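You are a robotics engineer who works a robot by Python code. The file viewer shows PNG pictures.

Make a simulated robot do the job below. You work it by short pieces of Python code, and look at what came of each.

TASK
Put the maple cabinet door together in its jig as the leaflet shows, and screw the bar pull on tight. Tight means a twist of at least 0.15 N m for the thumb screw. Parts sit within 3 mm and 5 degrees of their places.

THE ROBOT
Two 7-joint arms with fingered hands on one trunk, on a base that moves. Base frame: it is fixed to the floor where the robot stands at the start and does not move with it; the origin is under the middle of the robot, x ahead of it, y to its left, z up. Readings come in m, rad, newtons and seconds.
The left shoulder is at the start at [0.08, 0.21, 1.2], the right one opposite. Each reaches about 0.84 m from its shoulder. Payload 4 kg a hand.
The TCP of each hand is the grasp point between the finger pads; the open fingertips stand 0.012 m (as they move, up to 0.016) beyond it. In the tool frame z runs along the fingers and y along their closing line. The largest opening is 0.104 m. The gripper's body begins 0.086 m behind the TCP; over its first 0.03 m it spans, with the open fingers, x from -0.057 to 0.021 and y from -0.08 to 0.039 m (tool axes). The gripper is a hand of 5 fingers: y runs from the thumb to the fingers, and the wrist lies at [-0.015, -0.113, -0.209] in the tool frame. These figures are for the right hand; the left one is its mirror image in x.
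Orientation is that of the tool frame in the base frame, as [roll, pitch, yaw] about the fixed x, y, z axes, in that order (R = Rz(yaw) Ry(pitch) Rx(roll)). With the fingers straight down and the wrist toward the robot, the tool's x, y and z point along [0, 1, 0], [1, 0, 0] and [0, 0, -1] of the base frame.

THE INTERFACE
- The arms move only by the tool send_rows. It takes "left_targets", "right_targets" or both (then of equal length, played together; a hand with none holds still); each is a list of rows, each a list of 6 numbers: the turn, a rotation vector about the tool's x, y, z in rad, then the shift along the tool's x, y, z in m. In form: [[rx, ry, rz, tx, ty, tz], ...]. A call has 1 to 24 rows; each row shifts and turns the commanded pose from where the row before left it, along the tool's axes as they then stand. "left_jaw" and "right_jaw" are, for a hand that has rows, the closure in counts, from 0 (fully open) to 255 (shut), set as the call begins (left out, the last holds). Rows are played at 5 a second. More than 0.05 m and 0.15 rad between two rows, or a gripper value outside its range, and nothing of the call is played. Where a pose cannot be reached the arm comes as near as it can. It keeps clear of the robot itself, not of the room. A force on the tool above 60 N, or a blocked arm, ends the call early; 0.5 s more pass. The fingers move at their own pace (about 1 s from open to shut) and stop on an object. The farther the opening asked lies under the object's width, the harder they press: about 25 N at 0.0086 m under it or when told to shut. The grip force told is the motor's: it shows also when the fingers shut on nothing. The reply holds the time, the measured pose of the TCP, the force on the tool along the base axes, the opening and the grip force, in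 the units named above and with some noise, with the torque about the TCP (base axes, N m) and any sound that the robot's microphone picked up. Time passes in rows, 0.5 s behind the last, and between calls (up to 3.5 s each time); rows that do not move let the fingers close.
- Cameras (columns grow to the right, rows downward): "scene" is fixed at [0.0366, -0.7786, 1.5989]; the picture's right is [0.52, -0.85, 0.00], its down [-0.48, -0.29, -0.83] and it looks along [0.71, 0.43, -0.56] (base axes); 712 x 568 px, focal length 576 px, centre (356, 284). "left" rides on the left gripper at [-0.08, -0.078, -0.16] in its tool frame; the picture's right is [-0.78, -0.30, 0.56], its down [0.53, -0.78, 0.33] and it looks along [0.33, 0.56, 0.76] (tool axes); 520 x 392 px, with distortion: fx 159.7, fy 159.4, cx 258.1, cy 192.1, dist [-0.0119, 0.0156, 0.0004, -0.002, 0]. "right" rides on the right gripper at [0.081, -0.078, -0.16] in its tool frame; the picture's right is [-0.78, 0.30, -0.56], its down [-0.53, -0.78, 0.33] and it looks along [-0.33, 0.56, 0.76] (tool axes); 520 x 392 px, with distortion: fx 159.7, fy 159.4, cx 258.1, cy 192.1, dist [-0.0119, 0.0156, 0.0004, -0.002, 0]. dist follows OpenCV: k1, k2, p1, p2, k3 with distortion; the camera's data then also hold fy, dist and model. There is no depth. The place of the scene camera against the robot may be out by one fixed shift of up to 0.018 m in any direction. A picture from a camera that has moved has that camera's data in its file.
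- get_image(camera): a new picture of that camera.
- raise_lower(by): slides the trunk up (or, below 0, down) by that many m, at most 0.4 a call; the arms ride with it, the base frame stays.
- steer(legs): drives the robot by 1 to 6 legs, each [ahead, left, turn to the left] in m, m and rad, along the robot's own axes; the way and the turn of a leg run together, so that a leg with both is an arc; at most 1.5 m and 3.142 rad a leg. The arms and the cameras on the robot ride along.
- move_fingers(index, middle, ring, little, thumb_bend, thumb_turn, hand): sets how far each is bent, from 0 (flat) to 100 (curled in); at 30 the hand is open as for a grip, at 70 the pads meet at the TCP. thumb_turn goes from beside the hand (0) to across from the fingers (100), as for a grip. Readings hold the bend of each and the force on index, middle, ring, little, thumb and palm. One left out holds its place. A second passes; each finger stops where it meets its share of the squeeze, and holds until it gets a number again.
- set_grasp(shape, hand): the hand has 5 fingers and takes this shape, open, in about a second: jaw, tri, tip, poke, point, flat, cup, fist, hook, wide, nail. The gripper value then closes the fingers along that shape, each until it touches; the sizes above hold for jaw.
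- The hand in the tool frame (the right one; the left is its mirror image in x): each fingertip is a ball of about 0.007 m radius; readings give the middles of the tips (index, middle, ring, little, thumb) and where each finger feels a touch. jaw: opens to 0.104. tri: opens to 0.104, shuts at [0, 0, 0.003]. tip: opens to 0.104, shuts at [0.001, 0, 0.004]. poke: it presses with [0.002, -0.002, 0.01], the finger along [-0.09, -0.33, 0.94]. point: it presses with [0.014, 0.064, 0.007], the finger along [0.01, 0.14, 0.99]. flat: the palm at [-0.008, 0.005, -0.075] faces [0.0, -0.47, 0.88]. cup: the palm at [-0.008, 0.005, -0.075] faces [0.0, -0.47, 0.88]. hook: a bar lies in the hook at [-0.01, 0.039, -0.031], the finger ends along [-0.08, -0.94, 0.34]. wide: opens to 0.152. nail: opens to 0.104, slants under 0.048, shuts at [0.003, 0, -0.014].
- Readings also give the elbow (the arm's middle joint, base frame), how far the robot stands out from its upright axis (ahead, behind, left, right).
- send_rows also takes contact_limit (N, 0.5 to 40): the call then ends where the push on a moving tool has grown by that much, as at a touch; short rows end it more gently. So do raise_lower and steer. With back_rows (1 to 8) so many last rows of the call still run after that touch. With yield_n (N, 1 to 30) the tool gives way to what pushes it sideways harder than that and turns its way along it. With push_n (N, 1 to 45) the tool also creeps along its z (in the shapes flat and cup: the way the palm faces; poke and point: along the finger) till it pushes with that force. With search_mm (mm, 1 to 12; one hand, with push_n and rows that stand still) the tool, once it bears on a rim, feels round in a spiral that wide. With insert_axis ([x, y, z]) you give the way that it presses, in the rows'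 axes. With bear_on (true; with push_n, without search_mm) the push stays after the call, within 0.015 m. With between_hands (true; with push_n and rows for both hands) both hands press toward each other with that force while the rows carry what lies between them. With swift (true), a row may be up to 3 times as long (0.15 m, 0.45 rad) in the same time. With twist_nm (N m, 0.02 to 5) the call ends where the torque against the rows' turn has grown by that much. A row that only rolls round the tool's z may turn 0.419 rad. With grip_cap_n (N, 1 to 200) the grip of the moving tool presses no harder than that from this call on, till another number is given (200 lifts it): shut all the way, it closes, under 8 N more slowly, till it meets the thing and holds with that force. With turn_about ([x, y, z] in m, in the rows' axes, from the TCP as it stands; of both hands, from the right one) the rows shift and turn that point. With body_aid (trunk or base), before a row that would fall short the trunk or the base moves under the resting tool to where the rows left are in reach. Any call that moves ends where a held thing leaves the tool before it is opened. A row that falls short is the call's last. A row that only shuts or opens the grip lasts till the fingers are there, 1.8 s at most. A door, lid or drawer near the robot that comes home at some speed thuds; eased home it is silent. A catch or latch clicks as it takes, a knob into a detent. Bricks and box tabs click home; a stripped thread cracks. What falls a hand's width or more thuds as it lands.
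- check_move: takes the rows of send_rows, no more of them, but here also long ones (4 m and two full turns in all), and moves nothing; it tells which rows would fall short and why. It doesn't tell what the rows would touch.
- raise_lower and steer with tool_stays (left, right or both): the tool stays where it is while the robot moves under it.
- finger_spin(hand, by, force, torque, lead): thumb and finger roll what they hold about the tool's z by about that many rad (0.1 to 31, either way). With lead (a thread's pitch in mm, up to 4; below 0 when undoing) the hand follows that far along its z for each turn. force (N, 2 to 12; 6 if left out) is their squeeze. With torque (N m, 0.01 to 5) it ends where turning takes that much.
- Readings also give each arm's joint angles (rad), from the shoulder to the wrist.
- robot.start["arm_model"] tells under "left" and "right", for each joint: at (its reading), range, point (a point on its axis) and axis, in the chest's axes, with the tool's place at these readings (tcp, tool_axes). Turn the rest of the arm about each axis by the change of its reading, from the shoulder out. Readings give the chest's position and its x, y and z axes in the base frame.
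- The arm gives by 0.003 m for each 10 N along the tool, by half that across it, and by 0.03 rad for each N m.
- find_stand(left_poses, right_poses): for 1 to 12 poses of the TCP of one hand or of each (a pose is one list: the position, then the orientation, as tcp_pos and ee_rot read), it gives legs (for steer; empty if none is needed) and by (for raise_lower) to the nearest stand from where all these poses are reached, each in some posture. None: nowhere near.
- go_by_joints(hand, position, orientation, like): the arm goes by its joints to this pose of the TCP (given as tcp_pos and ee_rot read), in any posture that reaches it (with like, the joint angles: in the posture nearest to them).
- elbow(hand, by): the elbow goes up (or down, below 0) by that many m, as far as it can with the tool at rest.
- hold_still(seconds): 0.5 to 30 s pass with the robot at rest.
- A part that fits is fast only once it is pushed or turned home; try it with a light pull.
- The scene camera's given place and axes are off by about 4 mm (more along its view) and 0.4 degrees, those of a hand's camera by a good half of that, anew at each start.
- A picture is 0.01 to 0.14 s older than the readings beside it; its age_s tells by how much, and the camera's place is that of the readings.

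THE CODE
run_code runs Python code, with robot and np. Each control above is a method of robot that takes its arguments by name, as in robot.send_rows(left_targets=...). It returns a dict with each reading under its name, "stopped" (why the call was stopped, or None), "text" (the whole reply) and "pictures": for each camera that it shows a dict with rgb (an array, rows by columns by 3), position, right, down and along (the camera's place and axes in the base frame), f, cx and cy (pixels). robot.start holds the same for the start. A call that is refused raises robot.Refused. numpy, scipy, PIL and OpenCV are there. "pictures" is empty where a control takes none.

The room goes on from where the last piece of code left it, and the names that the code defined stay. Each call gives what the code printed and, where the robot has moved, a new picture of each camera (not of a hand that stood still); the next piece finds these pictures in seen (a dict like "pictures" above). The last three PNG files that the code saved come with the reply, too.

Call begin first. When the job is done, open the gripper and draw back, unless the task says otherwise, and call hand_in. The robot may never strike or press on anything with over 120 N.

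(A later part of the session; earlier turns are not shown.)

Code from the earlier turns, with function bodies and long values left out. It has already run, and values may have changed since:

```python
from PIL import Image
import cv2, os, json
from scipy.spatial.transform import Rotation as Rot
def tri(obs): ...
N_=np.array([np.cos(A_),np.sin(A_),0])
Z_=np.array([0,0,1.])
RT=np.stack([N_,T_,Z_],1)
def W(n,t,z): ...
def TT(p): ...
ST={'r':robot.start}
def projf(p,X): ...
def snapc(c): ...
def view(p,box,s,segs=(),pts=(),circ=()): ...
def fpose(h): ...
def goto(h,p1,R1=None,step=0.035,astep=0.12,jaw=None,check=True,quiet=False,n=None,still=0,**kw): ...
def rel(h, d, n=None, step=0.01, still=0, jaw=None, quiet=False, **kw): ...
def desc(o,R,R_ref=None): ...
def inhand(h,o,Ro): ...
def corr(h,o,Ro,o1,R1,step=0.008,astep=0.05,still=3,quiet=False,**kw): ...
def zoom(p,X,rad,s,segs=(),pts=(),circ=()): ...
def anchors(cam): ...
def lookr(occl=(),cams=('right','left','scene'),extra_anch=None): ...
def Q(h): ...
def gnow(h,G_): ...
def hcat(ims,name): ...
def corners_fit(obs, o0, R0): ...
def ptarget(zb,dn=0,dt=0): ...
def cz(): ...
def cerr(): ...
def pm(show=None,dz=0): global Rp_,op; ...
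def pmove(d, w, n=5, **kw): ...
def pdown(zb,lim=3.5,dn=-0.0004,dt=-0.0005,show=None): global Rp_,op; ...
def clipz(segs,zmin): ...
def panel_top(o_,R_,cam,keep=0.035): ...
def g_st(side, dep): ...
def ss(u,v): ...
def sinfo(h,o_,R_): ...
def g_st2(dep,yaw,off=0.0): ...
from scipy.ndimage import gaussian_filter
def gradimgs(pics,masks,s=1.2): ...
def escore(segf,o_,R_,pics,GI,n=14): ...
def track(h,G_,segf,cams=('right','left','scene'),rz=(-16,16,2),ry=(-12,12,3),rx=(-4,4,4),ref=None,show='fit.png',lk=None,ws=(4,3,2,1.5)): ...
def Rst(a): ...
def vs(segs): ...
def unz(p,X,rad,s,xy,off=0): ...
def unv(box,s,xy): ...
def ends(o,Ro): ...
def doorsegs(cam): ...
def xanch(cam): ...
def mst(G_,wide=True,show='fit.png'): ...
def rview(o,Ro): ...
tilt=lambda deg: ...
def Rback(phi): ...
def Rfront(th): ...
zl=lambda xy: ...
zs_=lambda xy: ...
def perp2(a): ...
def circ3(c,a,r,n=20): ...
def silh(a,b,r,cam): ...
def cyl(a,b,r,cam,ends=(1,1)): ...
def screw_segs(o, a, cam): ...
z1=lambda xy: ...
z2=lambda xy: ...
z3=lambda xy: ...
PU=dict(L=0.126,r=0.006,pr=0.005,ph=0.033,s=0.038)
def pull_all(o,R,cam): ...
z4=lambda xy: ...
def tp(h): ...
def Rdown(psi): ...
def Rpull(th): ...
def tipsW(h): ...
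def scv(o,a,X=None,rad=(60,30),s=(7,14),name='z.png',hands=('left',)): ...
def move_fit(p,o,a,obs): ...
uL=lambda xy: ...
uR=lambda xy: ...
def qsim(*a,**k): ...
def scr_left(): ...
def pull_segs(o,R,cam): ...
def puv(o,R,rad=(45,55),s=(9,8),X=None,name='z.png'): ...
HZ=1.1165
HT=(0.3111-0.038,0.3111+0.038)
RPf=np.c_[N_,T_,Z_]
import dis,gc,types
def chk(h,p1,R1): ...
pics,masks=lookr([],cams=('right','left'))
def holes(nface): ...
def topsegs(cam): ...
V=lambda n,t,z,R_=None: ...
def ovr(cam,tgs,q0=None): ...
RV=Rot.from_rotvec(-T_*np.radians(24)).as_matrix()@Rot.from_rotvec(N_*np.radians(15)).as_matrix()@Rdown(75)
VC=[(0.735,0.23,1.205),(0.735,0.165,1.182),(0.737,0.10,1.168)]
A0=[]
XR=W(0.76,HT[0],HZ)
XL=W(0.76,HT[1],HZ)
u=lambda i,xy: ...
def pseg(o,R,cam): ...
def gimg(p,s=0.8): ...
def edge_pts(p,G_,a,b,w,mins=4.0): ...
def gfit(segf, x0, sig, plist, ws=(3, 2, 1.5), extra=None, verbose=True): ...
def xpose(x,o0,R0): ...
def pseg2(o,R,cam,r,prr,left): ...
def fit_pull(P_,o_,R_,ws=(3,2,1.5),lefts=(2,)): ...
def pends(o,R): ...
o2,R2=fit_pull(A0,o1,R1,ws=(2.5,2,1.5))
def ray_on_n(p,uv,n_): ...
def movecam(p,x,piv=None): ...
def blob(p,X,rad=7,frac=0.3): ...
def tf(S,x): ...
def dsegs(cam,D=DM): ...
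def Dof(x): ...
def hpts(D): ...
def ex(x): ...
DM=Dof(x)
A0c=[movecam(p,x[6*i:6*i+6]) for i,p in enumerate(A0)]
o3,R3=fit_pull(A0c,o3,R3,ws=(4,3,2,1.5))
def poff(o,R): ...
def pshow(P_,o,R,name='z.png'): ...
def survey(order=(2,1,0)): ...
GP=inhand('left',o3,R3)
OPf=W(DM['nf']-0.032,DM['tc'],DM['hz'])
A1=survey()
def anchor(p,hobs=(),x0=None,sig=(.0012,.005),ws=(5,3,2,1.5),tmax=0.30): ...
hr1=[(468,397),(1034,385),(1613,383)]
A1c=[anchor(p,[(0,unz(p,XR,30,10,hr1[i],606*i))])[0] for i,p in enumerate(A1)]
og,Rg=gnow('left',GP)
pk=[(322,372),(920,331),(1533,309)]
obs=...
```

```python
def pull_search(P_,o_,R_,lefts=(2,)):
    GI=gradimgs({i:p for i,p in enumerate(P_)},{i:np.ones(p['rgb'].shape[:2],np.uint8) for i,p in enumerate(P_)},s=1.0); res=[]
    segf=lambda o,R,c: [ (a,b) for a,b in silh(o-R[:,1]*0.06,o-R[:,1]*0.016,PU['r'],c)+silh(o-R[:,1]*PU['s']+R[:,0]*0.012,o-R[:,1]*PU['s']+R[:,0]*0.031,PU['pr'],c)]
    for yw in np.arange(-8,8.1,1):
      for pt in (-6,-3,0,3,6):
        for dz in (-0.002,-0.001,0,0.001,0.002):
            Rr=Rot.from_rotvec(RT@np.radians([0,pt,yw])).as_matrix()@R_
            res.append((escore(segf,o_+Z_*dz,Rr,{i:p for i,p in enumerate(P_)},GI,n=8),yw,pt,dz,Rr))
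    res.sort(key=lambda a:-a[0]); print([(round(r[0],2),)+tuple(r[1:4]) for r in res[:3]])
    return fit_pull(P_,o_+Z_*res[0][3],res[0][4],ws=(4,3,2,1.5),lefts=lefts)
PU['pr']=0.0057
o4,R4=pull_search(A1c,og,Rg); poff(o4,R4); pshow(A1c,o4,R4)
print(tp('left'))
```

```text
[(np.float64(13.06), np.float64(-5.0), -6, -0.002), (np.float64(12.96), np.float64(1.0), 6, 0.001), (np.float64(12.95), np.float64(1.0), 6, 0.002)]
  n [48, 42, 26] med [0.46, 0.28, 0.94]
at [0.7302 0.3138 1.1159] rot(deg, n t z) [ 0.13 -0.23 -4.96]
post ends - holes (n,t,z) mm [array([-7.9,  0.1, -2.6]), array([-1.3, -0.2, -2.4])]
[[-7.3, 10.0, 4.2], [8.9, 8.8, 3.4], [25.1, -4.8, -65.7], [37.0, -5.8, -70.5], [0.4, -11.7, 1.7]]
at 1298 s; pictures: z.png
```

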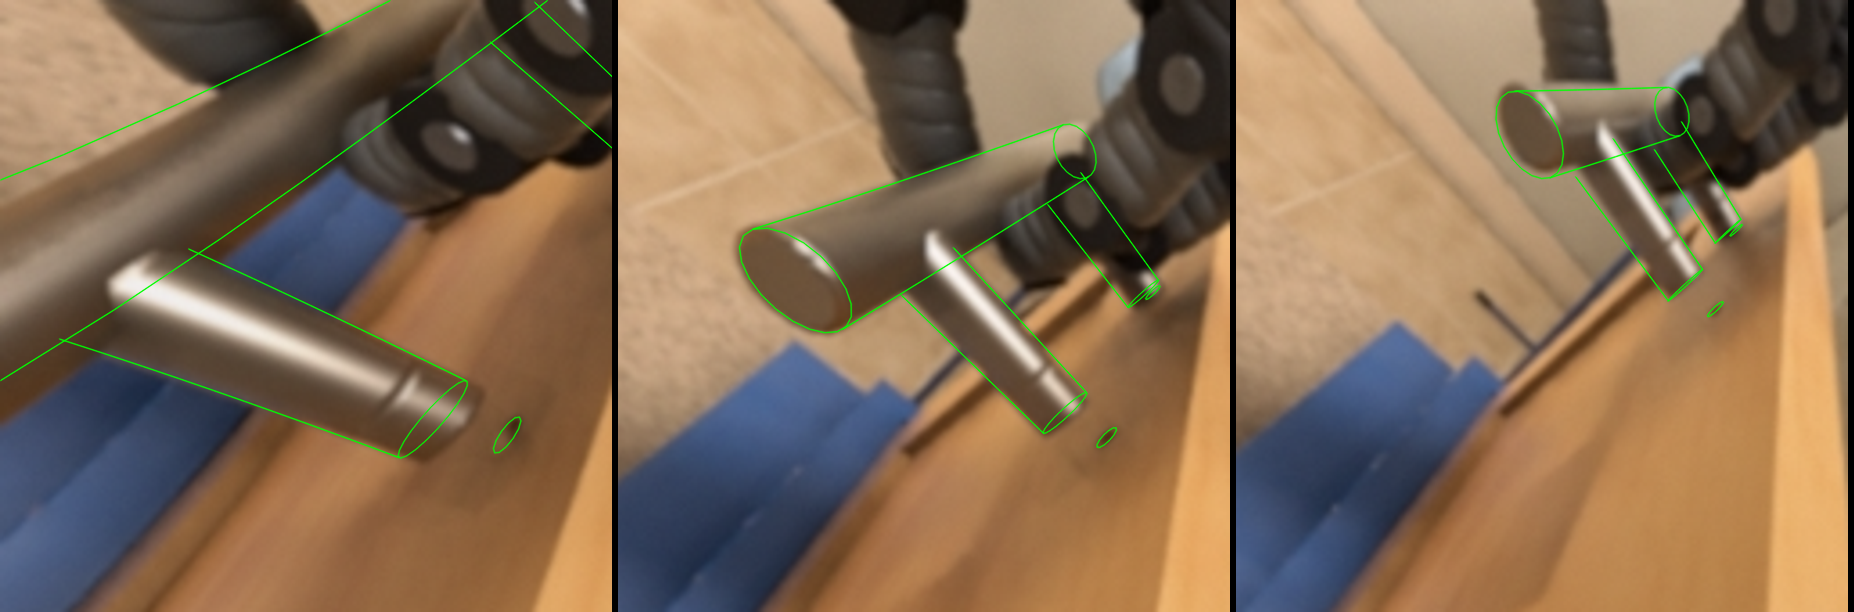

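```python
goto('right',V(*VC[1]),RV,step=0.012,astep=0.06,quiet=True,still=2)
p,R=fpose('left'); Rn=Rot.from_rotvec(Z_*np.radians(2.2)).as_matrix()@R
goto('left',p+W(-0.0005,-0.0024,0.0026),Rn,step=0.002,astep=0.012,still=3)
rel('left',[0.012,0,0],step=0.001,still=4,contact_limit=3)
print(tp('left'),ST['r']['left_finger forces'])
pr=snapc('right'); prc,_=anchor(pr); pshow([prc],OPf,RPf)
```

```text
left T [0.7299 0.3098 1.1226] z [ 0.403 -0.015 -0.915] y [ 0.915 -0.03   0.403] F [-0.1  0.2 -1.1] M [-0.03  0.    0.01] op 0.0059 gf 14.3 | stop: None
  > left_mean force (n t z) [ 0.07 -0.   -1.16]
left T [0.7417 0.3097 1.122 ] z [ 0.403 -0.015 -0.915] y [ 0.915 -0.03   0.403] F [-0.9  0.1 -0.4] M [ 0.   -0.01  0.  ] op 0.0064 gf 14.6 | stop: None
  > left_mean force (n t z) [-0.06 -0.17 -1.29]
[[-9.0, 10.3, 4.0], [8.8, 10.6, 3.9], [25.1, -4.8, -65.7], [37.0, -5.8, -70.5], [-0.6, -10.5, 2.6]] [6.2, 5.8, 0.1, 0.0, 12.6, 0.0]
   x [-0.6 -1.3 -0.5 -2.5 -0.8  0.3]
at 1305 s; pictures: scene, right, left, z.png
```

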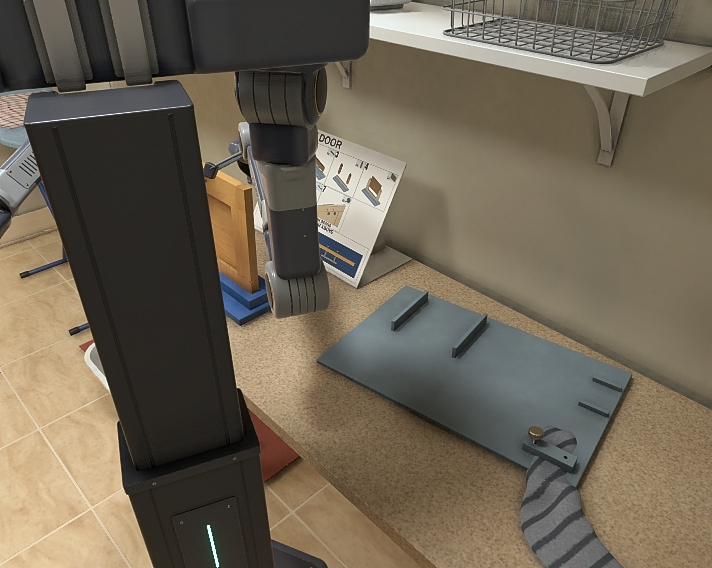

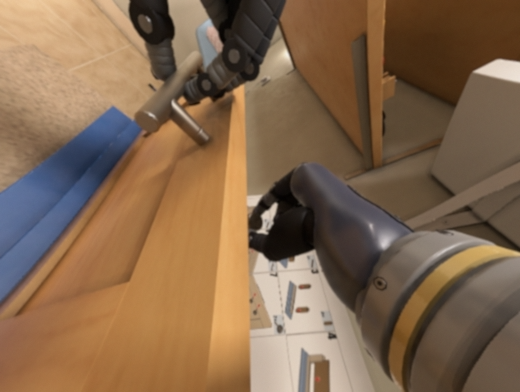

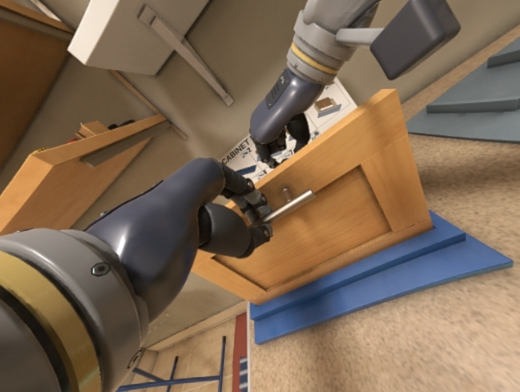

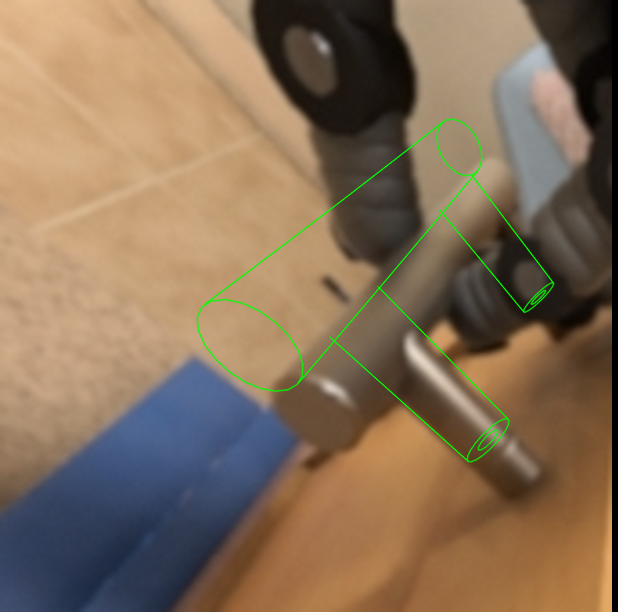

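```python
pics,masks=lookr([],cams=('right','left','scene'))
def dframe(cam): 
    return [(W(0.7667,0.1311,0.885),W(0.7667,0.1311,1.1418)),(W(0.7867,0.1311,0.885),W(0.7867,0.1311,1.1418)),(W(0.7667,0.1311,0.9325),W(0.7867,0.1311,0.9325)),(W(0.7667,0.1311,1.1418),W(0.7667,0.4911,1.1418))]+[s for s in anchors(cam) if s is not None]
hcat([view(pics['scene'],(200,160,300,330),6,segs=dframe(pics['scene']['position'])),view(pics['left'],(340,70,520,310),4.2,segs=dframe(pics['left']['position']))],'z.png')
```

```text
Traceback (most recent call last):
  File "code307", line 1, in <module>
    pics,masks=lookr([],cams=('right','left','scene'))
               ~~~~~^^^^^^^^^^^^^^^^^^^^^^^^^^^^^^^^^^
  File "code95", line 14, in lookr
    if c!='scene':pics[c]=refcam(pics[c],masks[c],anchors(pics[c]['position'])+(extra_anch(pics[c]['position']) if extra_anch else []),[boxsegs(o,R,hf,pics[c]['position']) for o,R,hf in occl])
                                                  ~~~~~~~^^^^^^^^^^^^^^^^^^^^^
  File "code95", line 4, in anchors
    S=boxsegs(OB+RJ@[0,0,0.0125],RJ,[0.0098,0.18,0.0125],cam);A+=[s for s in S if s is not None and max(s[0][2],s[1][2])>0.925]
              ~~^~~~~~~~~~~~~~~~
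TypeError: unsupported operand type(s) for +: 'dict' and 'float'
at 1305 s; pictures: none, as the robot has not moved
```

```python
OB=W(0.7764,0.3103,0.9075)
import re
def gl(co):
    s={i.argval for i in dis.get_instructions(co) if i.opname=='LOAD_GLOBAL'}
    for c in co.co_consts:
        if isinstance(c,types.CodeType): s|=gl(c)
    return s
use={}
for k,f in list(globals().items()):
    if isinstance(f,types.FunctionType) and re.match(r'code\d+$',f.__code__.co_filename) and int(f.__code__.co_filename[4:])<203:
        for n_ in gl(f.__code__): use.setdefault(n_,[]).append(k)
mine='C V A m u K d ex S P b x tf off org hr hl e blob anchor a p R q o Ro og Rg ob tg tp vs ends tilt unz unv xanch mst rview cyl silh circ3 perp2 SC PU z1 z2 z3 z4 zl zs_ h1 h2 a1 a2 X X0 HZ HT GP GS GSr PH RP RV VC OV OD DM HR HL XR XL A0 A1 L0 B BS BW CZ M1 out res rows way path chs oth cands G1 GB LD holes topsegs survey poff pshow pends gfit gimg edge_pts xpose pseg pseg2 dsegs hpts Dof movecam qsim scv tipsW puv ovr camT dmR dframe hb pk obs t0 segs ims pics masks ps pr pl b0 cz0 cz_ RB pB RO pO RL pL RR pR pS RS_ OSf c1 az yr yl hfw up'.split()
print({k:v for k,v in use.items() if k in mine})
```

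```text
{'X0': ['unpack'], 'Ro': ['mdl'], 'o': ['mdl'], 'pics': ['mdl']}
at 1305 s; pictures: none, as the robot has not moved
```

```python
pics,masks=lookr([],cams=('right','left','scene'))
hcat([view(pics['scene'],(200,160,300,330),6,segs=dframe(pics['scene']['position'])),view(pics['left'],(340,70,520,310),4.2,segs=dframe(pics['left']['position']))],'z.png')
```

```text
refcam [-0.  -0.8 -1.   0.3 -0.6  0.3] 229 0.37
  refcam [-0.4 -0.2  0.1 -0.1 -0.   0.2] 393 0.4
Traceback (most recent call last):
  File "code309", line 2, in <module>
    hcat([view(pics['scene'],(200,160,300,330),6,segs=dframe(pics['scene']['position'])),view(pics['left'],(340,70,520,310),4.2,segs=dframe(pics['left']['position']))],'z.png')
                                                      ^^^^^^
NameError: name 'dframe' is not defined
at 1305 s; pictures: none, as the robot has not moved
```

```python
def dframe(cam): 
    return [(W(0.7667,0.1311,0.885),W(0.7667,0.1311,1.1418)),(W(0.7867,0.1311,0.885),W(0.7867,0.1311,1.1418)),(W(0.7667,0.1311,0.9325),W(0.7867,0.1311,0.9325)),(W(0.7667,0.1311,1.1418),W(0.7667,0.4911,1.1418))]+[s for s in anchors(cam) if s is not None]
hcat([view(pics['scene'],(200,160,300,330),6,segs=dframe(pics['scene']['position'])),view(pics['left'],(340,70,520,310),4.2,segs=dframe(pics['left']['position']))],'z.png')
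```

```text
Traceback (most recent call last):
  File "code310", line 3, in <module>
    hcat([view(pics['scene'],(200,160,300,330),6,segs=dframe(pics['scene']['position'])),view(pics['left'],(340,70,520,310),4.2,segs=dframe(pics['left']['position']))],'z.png')
          ~~~~^^^^^^^^^^^^^^^^^^^^^^^^^^^^^^^^^^^^^^^^^^^^^^^^^^^^^^^^^^^^^^^^^^^^^^^^^^
  File "code18", line 8, in view
    for a,b in segs:
        ^^^
ValueError: too many values to unpack (expected 2)
at 1305 s; pictures: none, as the robot has not moved
```

```python
def dframe(cam): 
    return [(W(0.7667,0.1311,0.885),W(0.7667,0.1311,1.1418)),(W(0.7867,0.1311,0.885),W(0.7867,0.1311,1.1418)),(W(0.7667,0.1311,0.9325),W(0.7867,0.1311,0.9325)),(W(0.7667,0.1311,1.1418),W(0.7667,0.4911,1.1418))]+[(s[0],s[1]) for s in anchors(cam) if s is not None]
hcat([view(pics['scene'],(200,160,300,330),6,segs=dframe(pics['scene']['position'])),view(pics['left'],(340,70,520,310),4.2,segs=dframe(pics['left']['position']))],'z.png')
```

```text
at 1305 s; pictures: z.png
```

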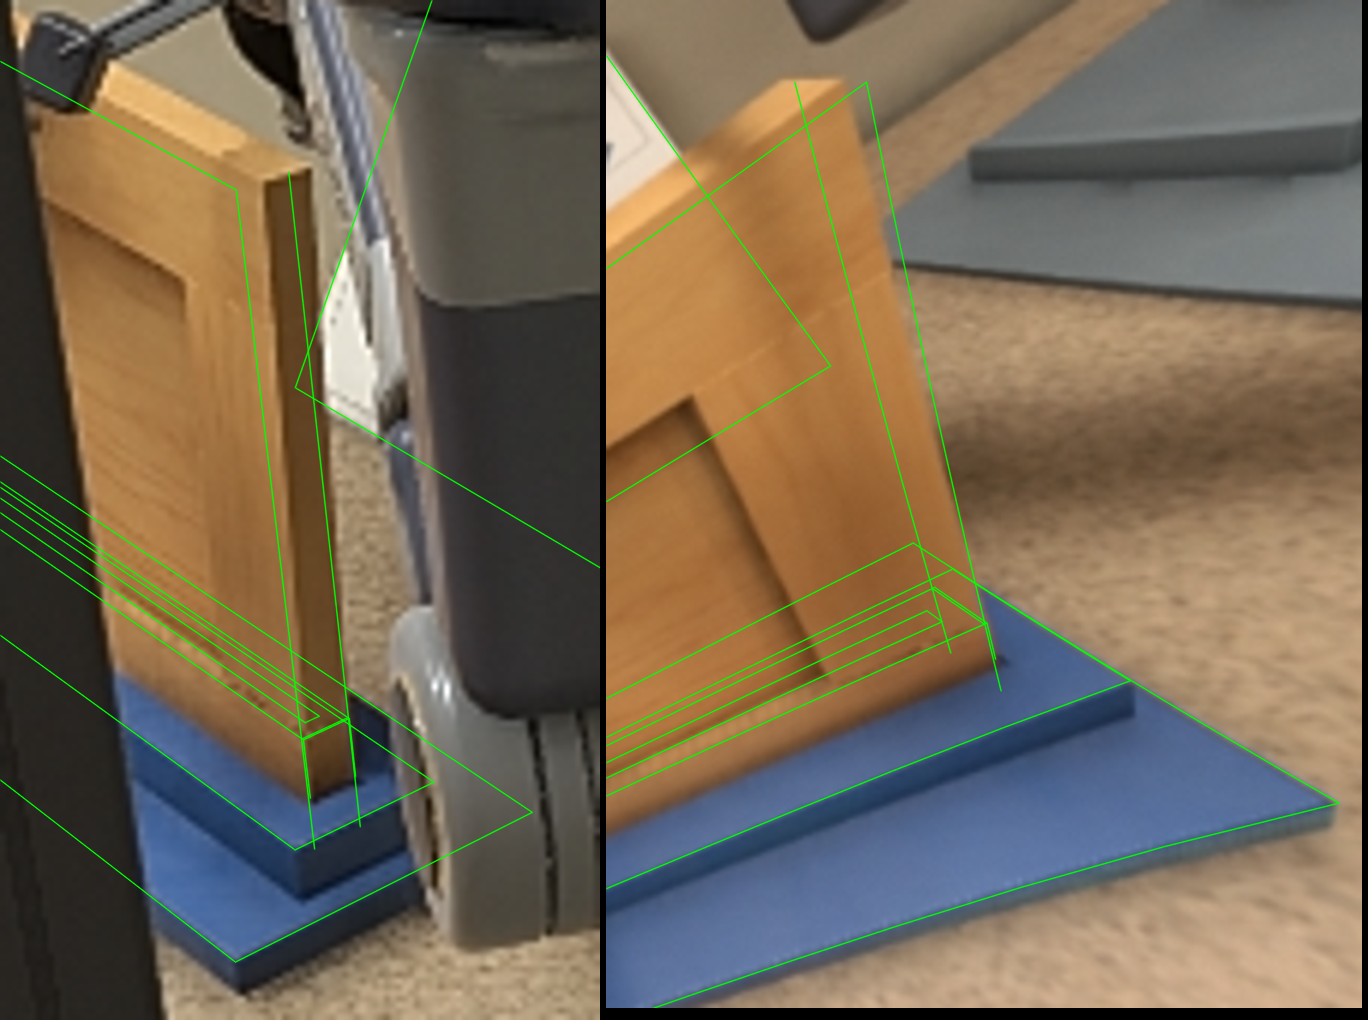

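```python
for k in range(3):
    r=rel('left',[0.003,0,0],step=0.001,still=5,contact_limit=2)
    F=RT.T@np.array(r.get('left_mean force',r['left_ft_force']))
    if F[0]<-1.2 or r['stopped']: break
pics,masks=lookr([],cams=('right','left','scene'))
hcat([view(pics['scene'],(200,160,300,330),6,segs=dframe(pics['scene']['position'])),view(pics['left'],(340,70,520,310),4.2,segs=dframe(pics['left']['position']))],'z.png')
```

```text
left T [0.7448 0.3097 1.1229] z [ 0.403 -0.015 -0.915] y [ 0.915 -0.03   0.403] F [-0.6  0.3 -0.3] M [0.02 0.01 0.03] op 0.0064 gf 14.2 | stop: None
  > left_mean force (n t z) [-0.68  0.02 -1.07]
left T [0.7469 0.3095 1.1227] z [ 0.403 -0.015 -0.915] y [ 0.915 -0.03   0.403] F [-0.4  0.1 -1.4] M [ 0.03 -0.03  0.  ] op 0.0064 gf 13.8 | stop: None
  > left_mean force (n t z) [-0.61  0.05 -1.  ]
left T [0.7502 0.3101 1.122 ] z [ 0.403 -0.015 -0.915] y [ 0.915 -0.03   0.403] F [-1.1 -0.1 -1.3] M [-0.04  0.01  0.04] op 0.0064 gf 14.3 | stop: None
  > left_mean force (n t z) [-0.74  0.31 -1.13]
  refcam [ 0.5  0.   0.1  0.5 -0.2 -0.1] 267 0.62
  refcam [-0.3 -0.3  0.6  1.   0.2  0.9] 396 0.5
at 1311 s; pictures: scene, left, z.png
```

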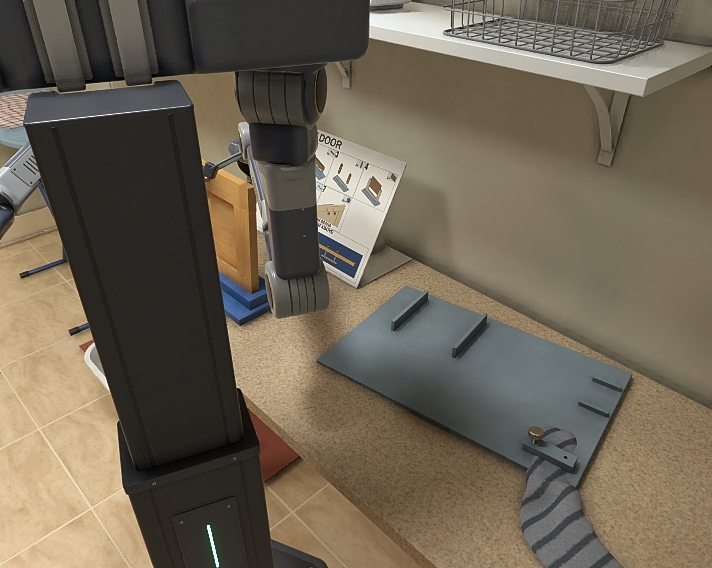

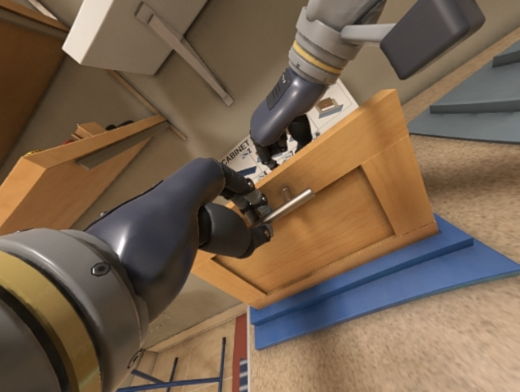

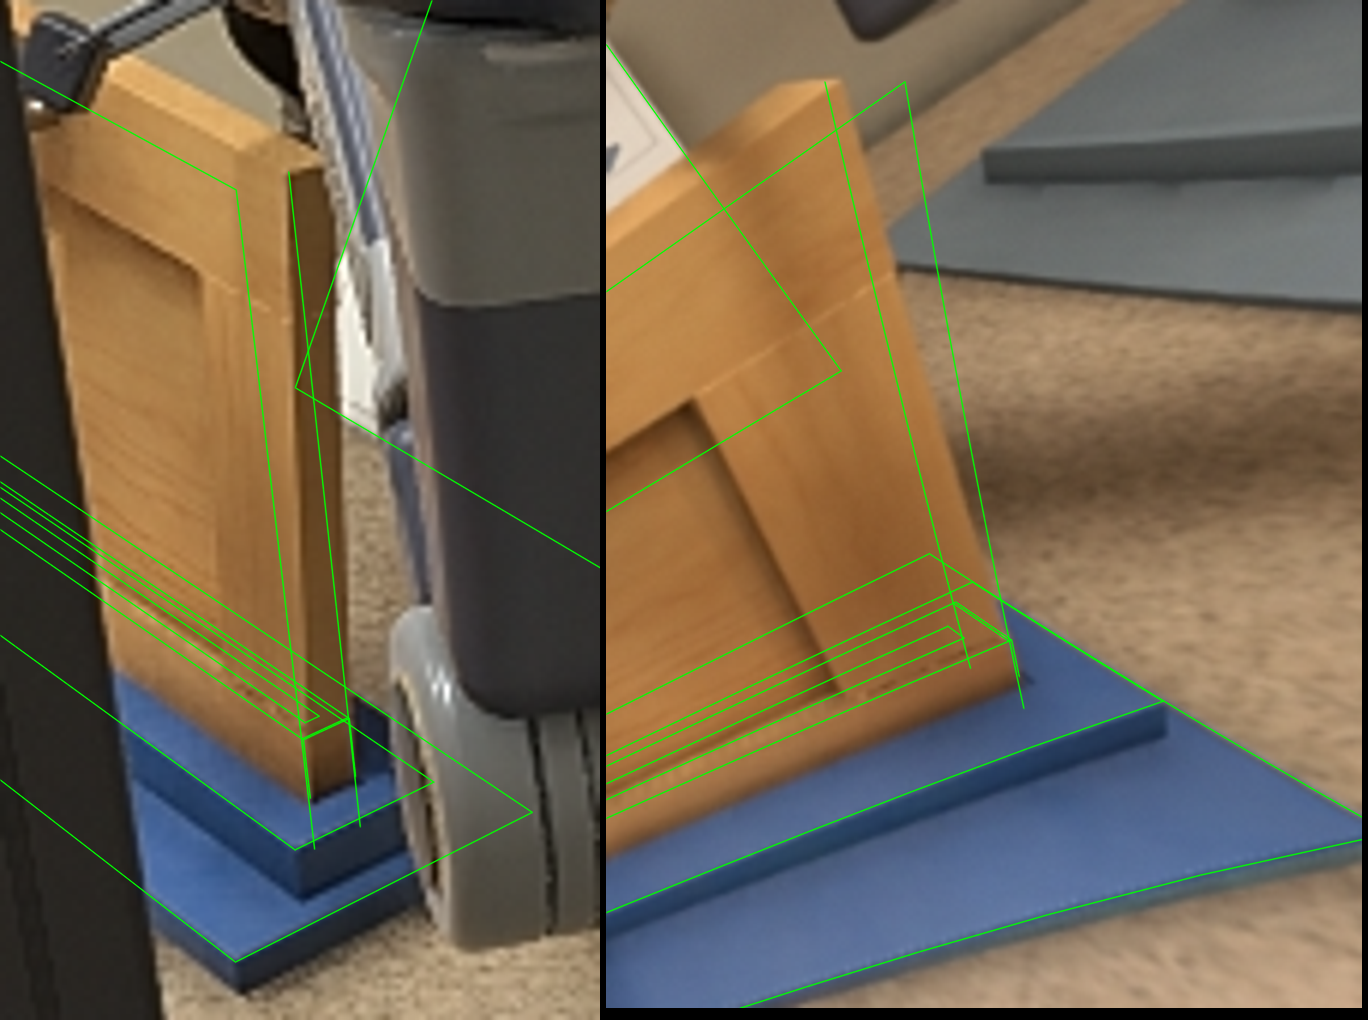

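```python
rel('left',[-0.0225,0,0],step=0.0015,still=5)
pics,masks=lookr([],cams=('right','left','scene'))
hcat([view(pics['scene'],(200,160,300,330),6,segs=dframe(pics['scene']['position'])),view(pics['left'],(340,70,520,310),4.2,segs=dframe(pics['left']['position']))],'z.png')
```

```text
left T [0.7281 0.3079 1.1216] z [ 0.403 -0.015 -0.915] y [ 0.915 -0.03   0.403] F [ 0.2  0.4 -1. ] M [0.02 0.01 0.01] op 0.0062 gf 14.4 | stop: None
  > left_mean force (n t z) [-0.12 -0.09 -0.9 ]
  refcam [ 0.2 -0.4 -0.6  0.9 -1.5  0.1] 328 0.45
  refcam [-0.4 -0.4  0.3  0.1 -0.1 -0.1] 377 0.38
at 1315 s; pictures: scene, left, z.png
```

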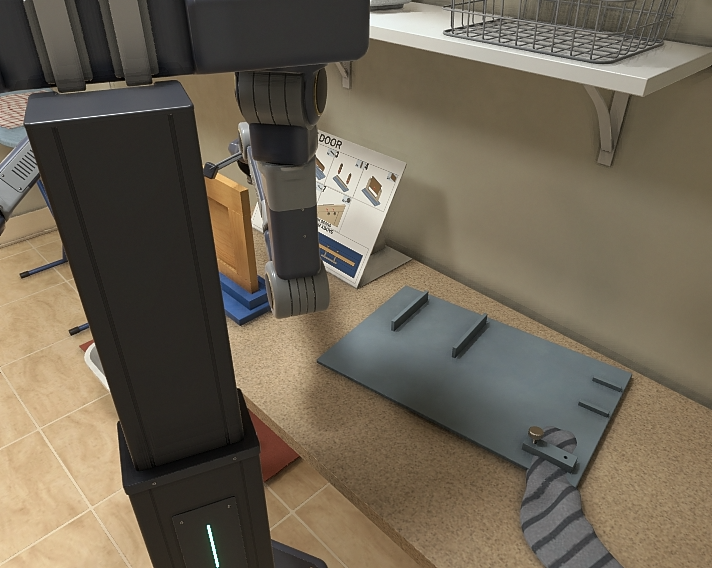

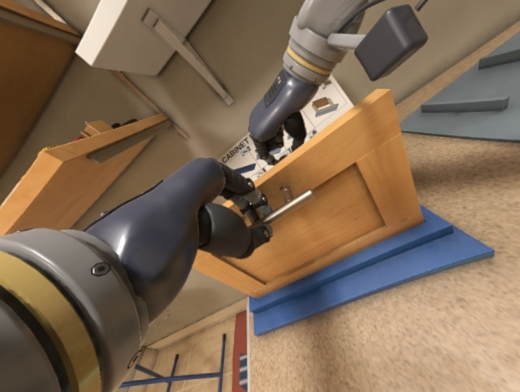

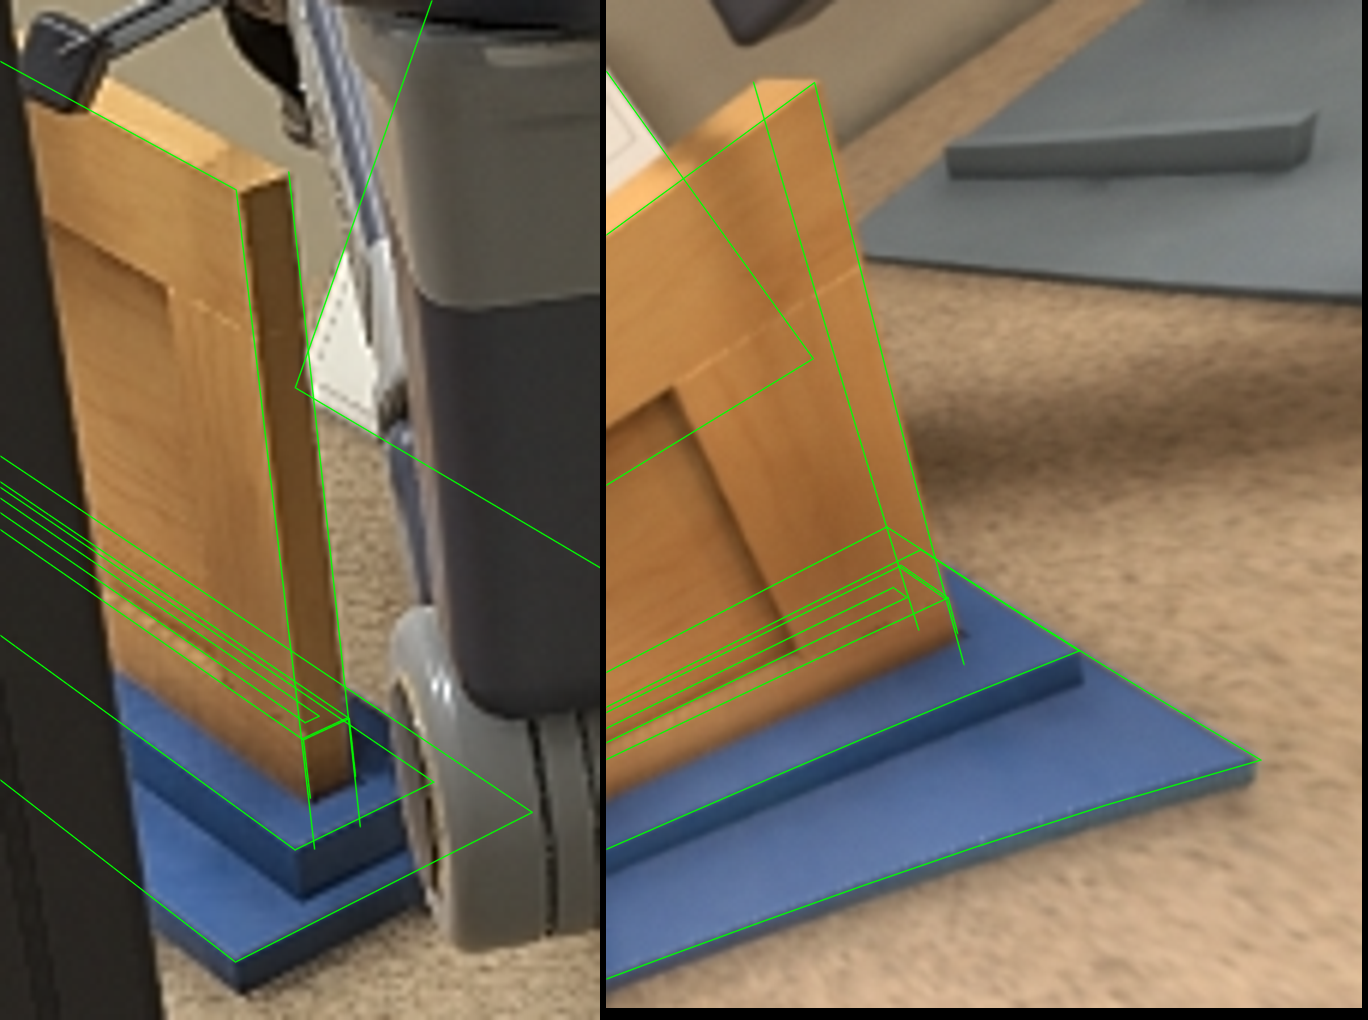

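```python
def lsegs(cam,D=None):
    D=DM; nf,nb,zt,zb,t0=[D[k] for k in('nf','nb','zt','zb','t0')]; ti=D.get('ti',t0+0.0515)
    S=[(W(nf,a,zt),W(nf,b,zt)) for a,b in((t0+.004,0.19),(0.19,0.24),(0.24,0.29))]
    S+=[(W(nb,t0+.004,zt),W(nb,0.19,zt))]
    S+=[(W(nf,t0,zt-.004),W(nf,t0,zt-.05)),(W(nf,t0,zt-.055),W(nf,t0,zt-.12))]
    S+=[(W(nf,ti,zb-.008),W(nf,ti,zb-.07))]
    return S
pr=snapc('right'); pl=snapc('left')
hcat([zoom(pr,XR,30,12),view(pl,(255,150,335,230),9,segs=lsegs(0)+[s for h in hpts(DM) for s in circ3(h[0],N_,0.0027,12)])],'z.png')
Image.fromarray(view(pl,(240,70,440,270),5,segs=lsegs(0))).save('z2.png')
```

```text
at 1315 s; pictures: z.png, z2.png
```

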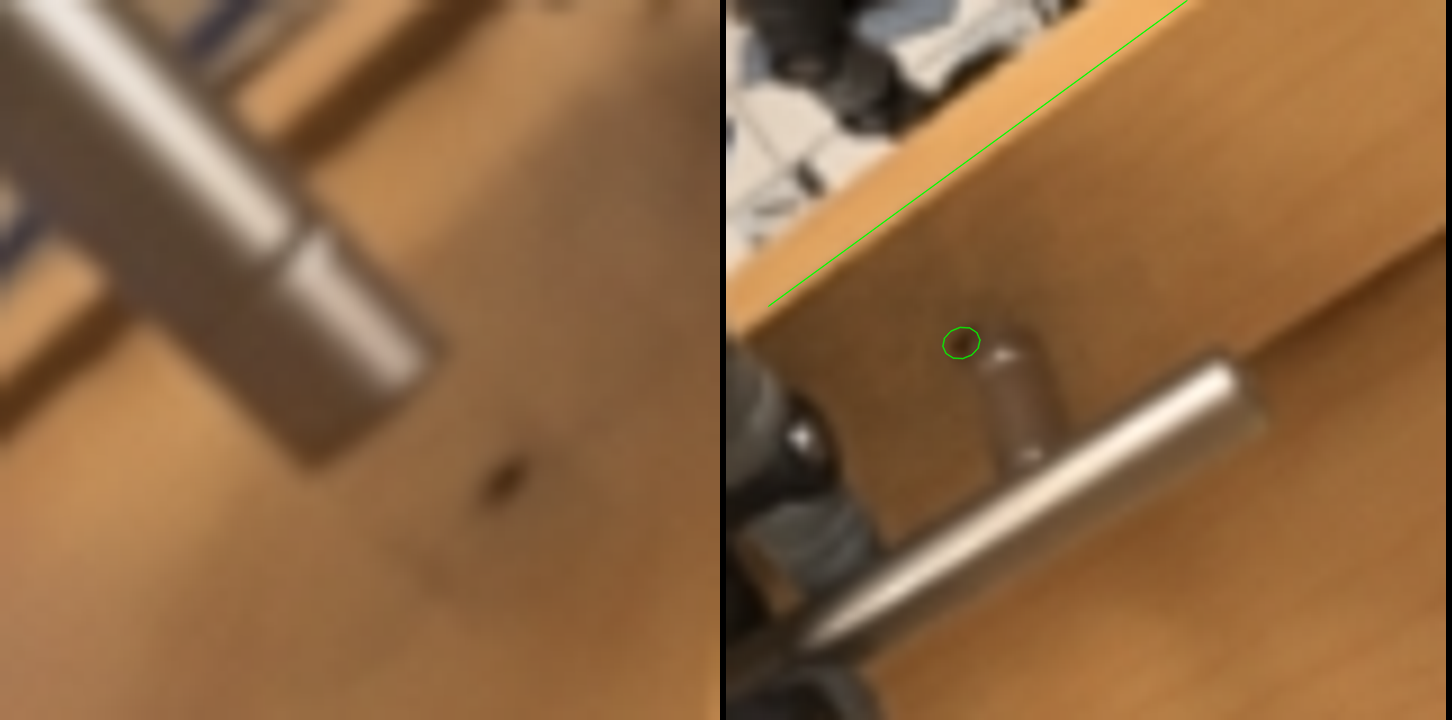

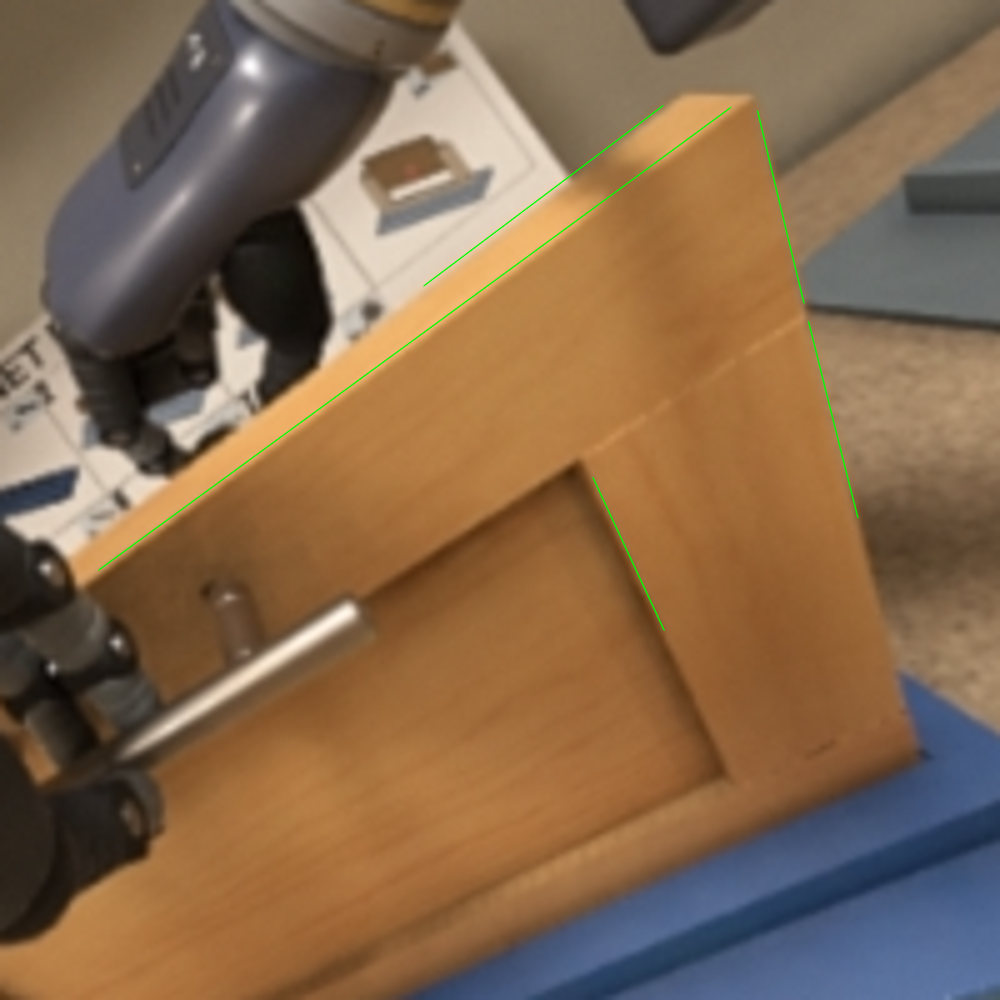

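```python
DL=dict(DM); DL['ti']=DM['t0']+0.053
def lsegs(D):
    nf,nb,zt,zb,t0,ti=[D[k] for k in('nf','nb','zt','zb','t0','ti')]
    S=[(W(nf,a,zt),W(nf,b,zt)) for a,b in((t0+.004,0.19),(0.19,0.24),(0.24,0.285))]
    S+=[(W(nf,t0,zt-.004),W(nf,t0,zt-.05)),(W(nf,t0,zt-.055),W(nf,t0,zt-.12))]
    S+=[(W(nf,ti,zb-.008),W(nf,ti,zb-.07))]
    S+=[(W(nf,ti+.004,zb),W(nf,ti+.035,zb))]
    return S
def DLof(x):
    D=dict(DL); D.update(zt=DL['zt']+x[6],ti=DL['ti']+x[7],t0=DL['t0']+x[8],zb=DL['zb']+x[9]); return D
uvh=unv((255,150),9,(961-726,344))
e=lambda y:(projf(pl,tf(hpts(DM)[:1],y)[0][0])[0]-np.array(uvh))/0.1
x,sd=gfit(lambda x,i,c: tf(lsegs(DLof(x)),x),np.zeros(10),[.001]*3+[.004]*3+[.002]*4,[pl],ws=(4,3,2,1.5),extra=e); print(np.round(x*1000,1),np.round(e(x)*.1,2))
DL=DLof(x); XLc=x[:6].copy(); plc=movecam(pl,x[:6])
prc,XRc=anchor(pr,[(0,unz(pr,XR,30,12,(505,481)))])
def pseg3(o,R,cam,view_):
    if view_=='L':
        return silh(o-R[:,1]*0.060,o-R[:,1]*0.047,PU['r'],cam)+silh(o-R[:,1]*0.029,o-R[:,1]*0.014,PU['r'],cam)+silh(o-R[:,1]*PU['s']+R[:,0]*0.014,o-R[:,1]*PU['s']+R[:,0]*0.029,PU['pr'],cam)
    S=pseg2(o,R,cam,PU['r'],PU['pr'],view_=='V3')
    return S
def fit2(P_,views,o_,R_,ws=(4,3,2,1.5),sig=(.003,.1),extra=None):
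    x,sd=gfit(lambda x,i,c: pseg3(*xpose(x,o_,R_),c,views[i]),np.zeros(6),[sig[0]]*3+[sig[1]]*3,P_,ws=ws,extra=extra)
    o,R=xpose(x,o_,R_); desc(o,R,RPf); poff(o,R); return o,R
def show2(prc,plc,o,R,name='z.png'):
    hs=[s for h in hpts(DM) for s in circ3(h[0],N_,0.0027,12)]
    uv=projf(prc,W(0.76,HT[0],HZ))[0]; x0=int(max(uv[0]-85,0)); y0=int(max(uv[1]-95,0))
    hcat([view(prc,(x0,y0,x0+125,y0+125),6,segs=pull_all(o,R,prc['position'])+hs),view(plc,(250,165,325,240),10,segs=pull_all(o,R,plc['position'])+hs)],name)
o_g=W(0.7285,0.3073,1.1178)
show2(prc,plc,o_g,RPf,'z2.png')
o5,R5=fit2([prc,plc],['V2','L'],o_g,RPf,ws=(6,4,3,2,1.5)); show2(prc,plc,o5,R5)
```

```text
n [111] med [0.05]
[-0.2  0.1 -0.   0.2 -5.5  1.2 -0.9 -1.1 -0.2 -0.7] [0.01 0.  ]
   x [ 1.9 -0.7 -1.1 -3.5 -4.1  0.8] [-0.12 -0.02]
  n [19, 8] med [0.46, 0.94]
at [0.7259 0.3162 1.1048] rot(deg, n t z) [-20.02  19.6   -0.2 ]
post ends - holes (n,t,z) mm [array([ -8.5,   5.4, -11.5]), array([-12.7,   0.9, -37.1])]
at 1315 s; pictures: z2.png, z.png
```

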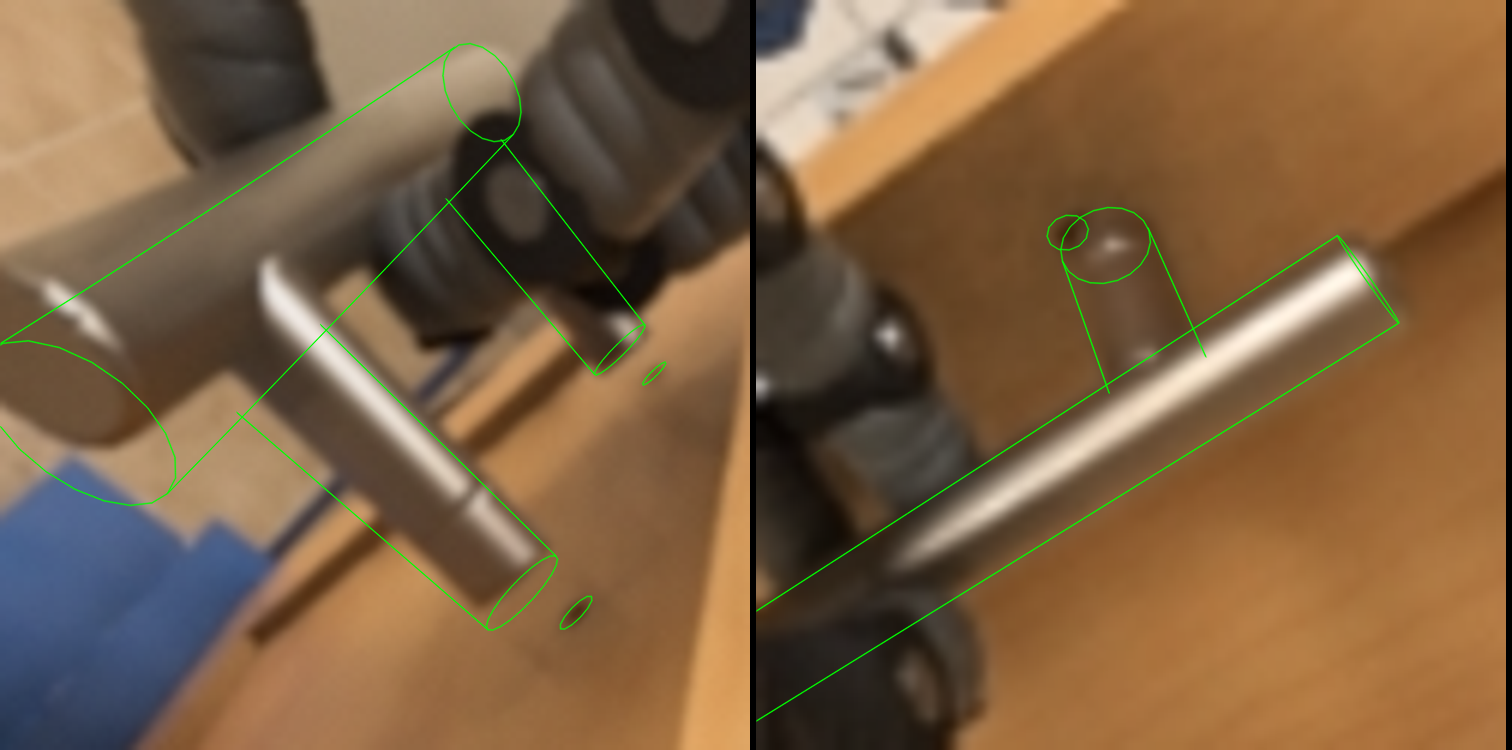

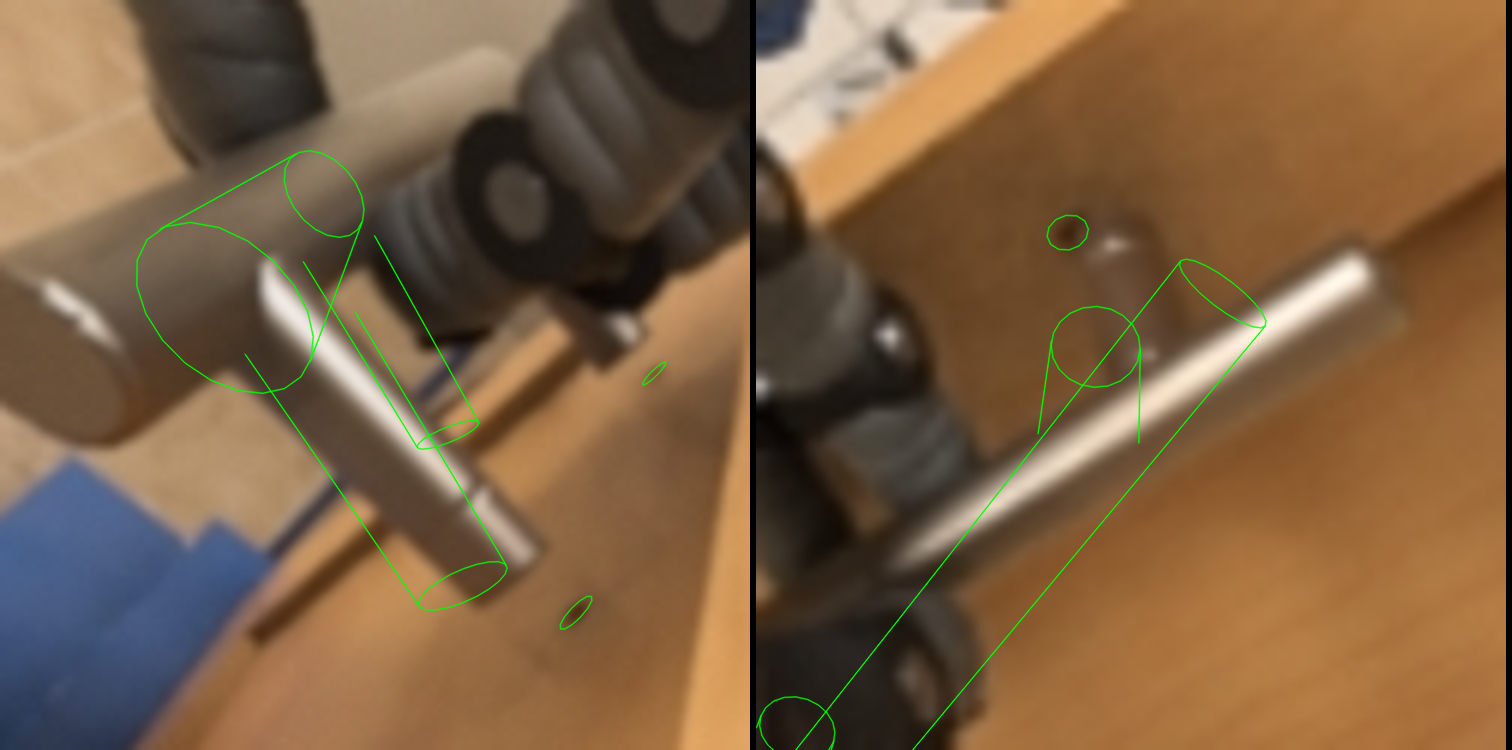

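```python
def chroma(p,s=0.7):
    im=np.dstack([gaussian_filter(p['rgb'][...,i].astype(np.float32),s) for i in range(3)])
    c=(im[...,0]-im[...,2])/(im[...,0]+im[...,2]+8); return np.maximum(c,0.2)
Image.fromarray(np.hstack([cv2.resize(np.clip((chroma(q)[y0:y0+h_,x0:x0+h_]-0.2)*700,0,255).astype(np.uint8),(750,750),interpolation=cv2.INTER_CUBIC) for q,x0,y0,h_ in((prc,95,20,125),(plc,250,165,75))])).save('z.png')
```

```text
at 1315 s; pictures: z.png
```

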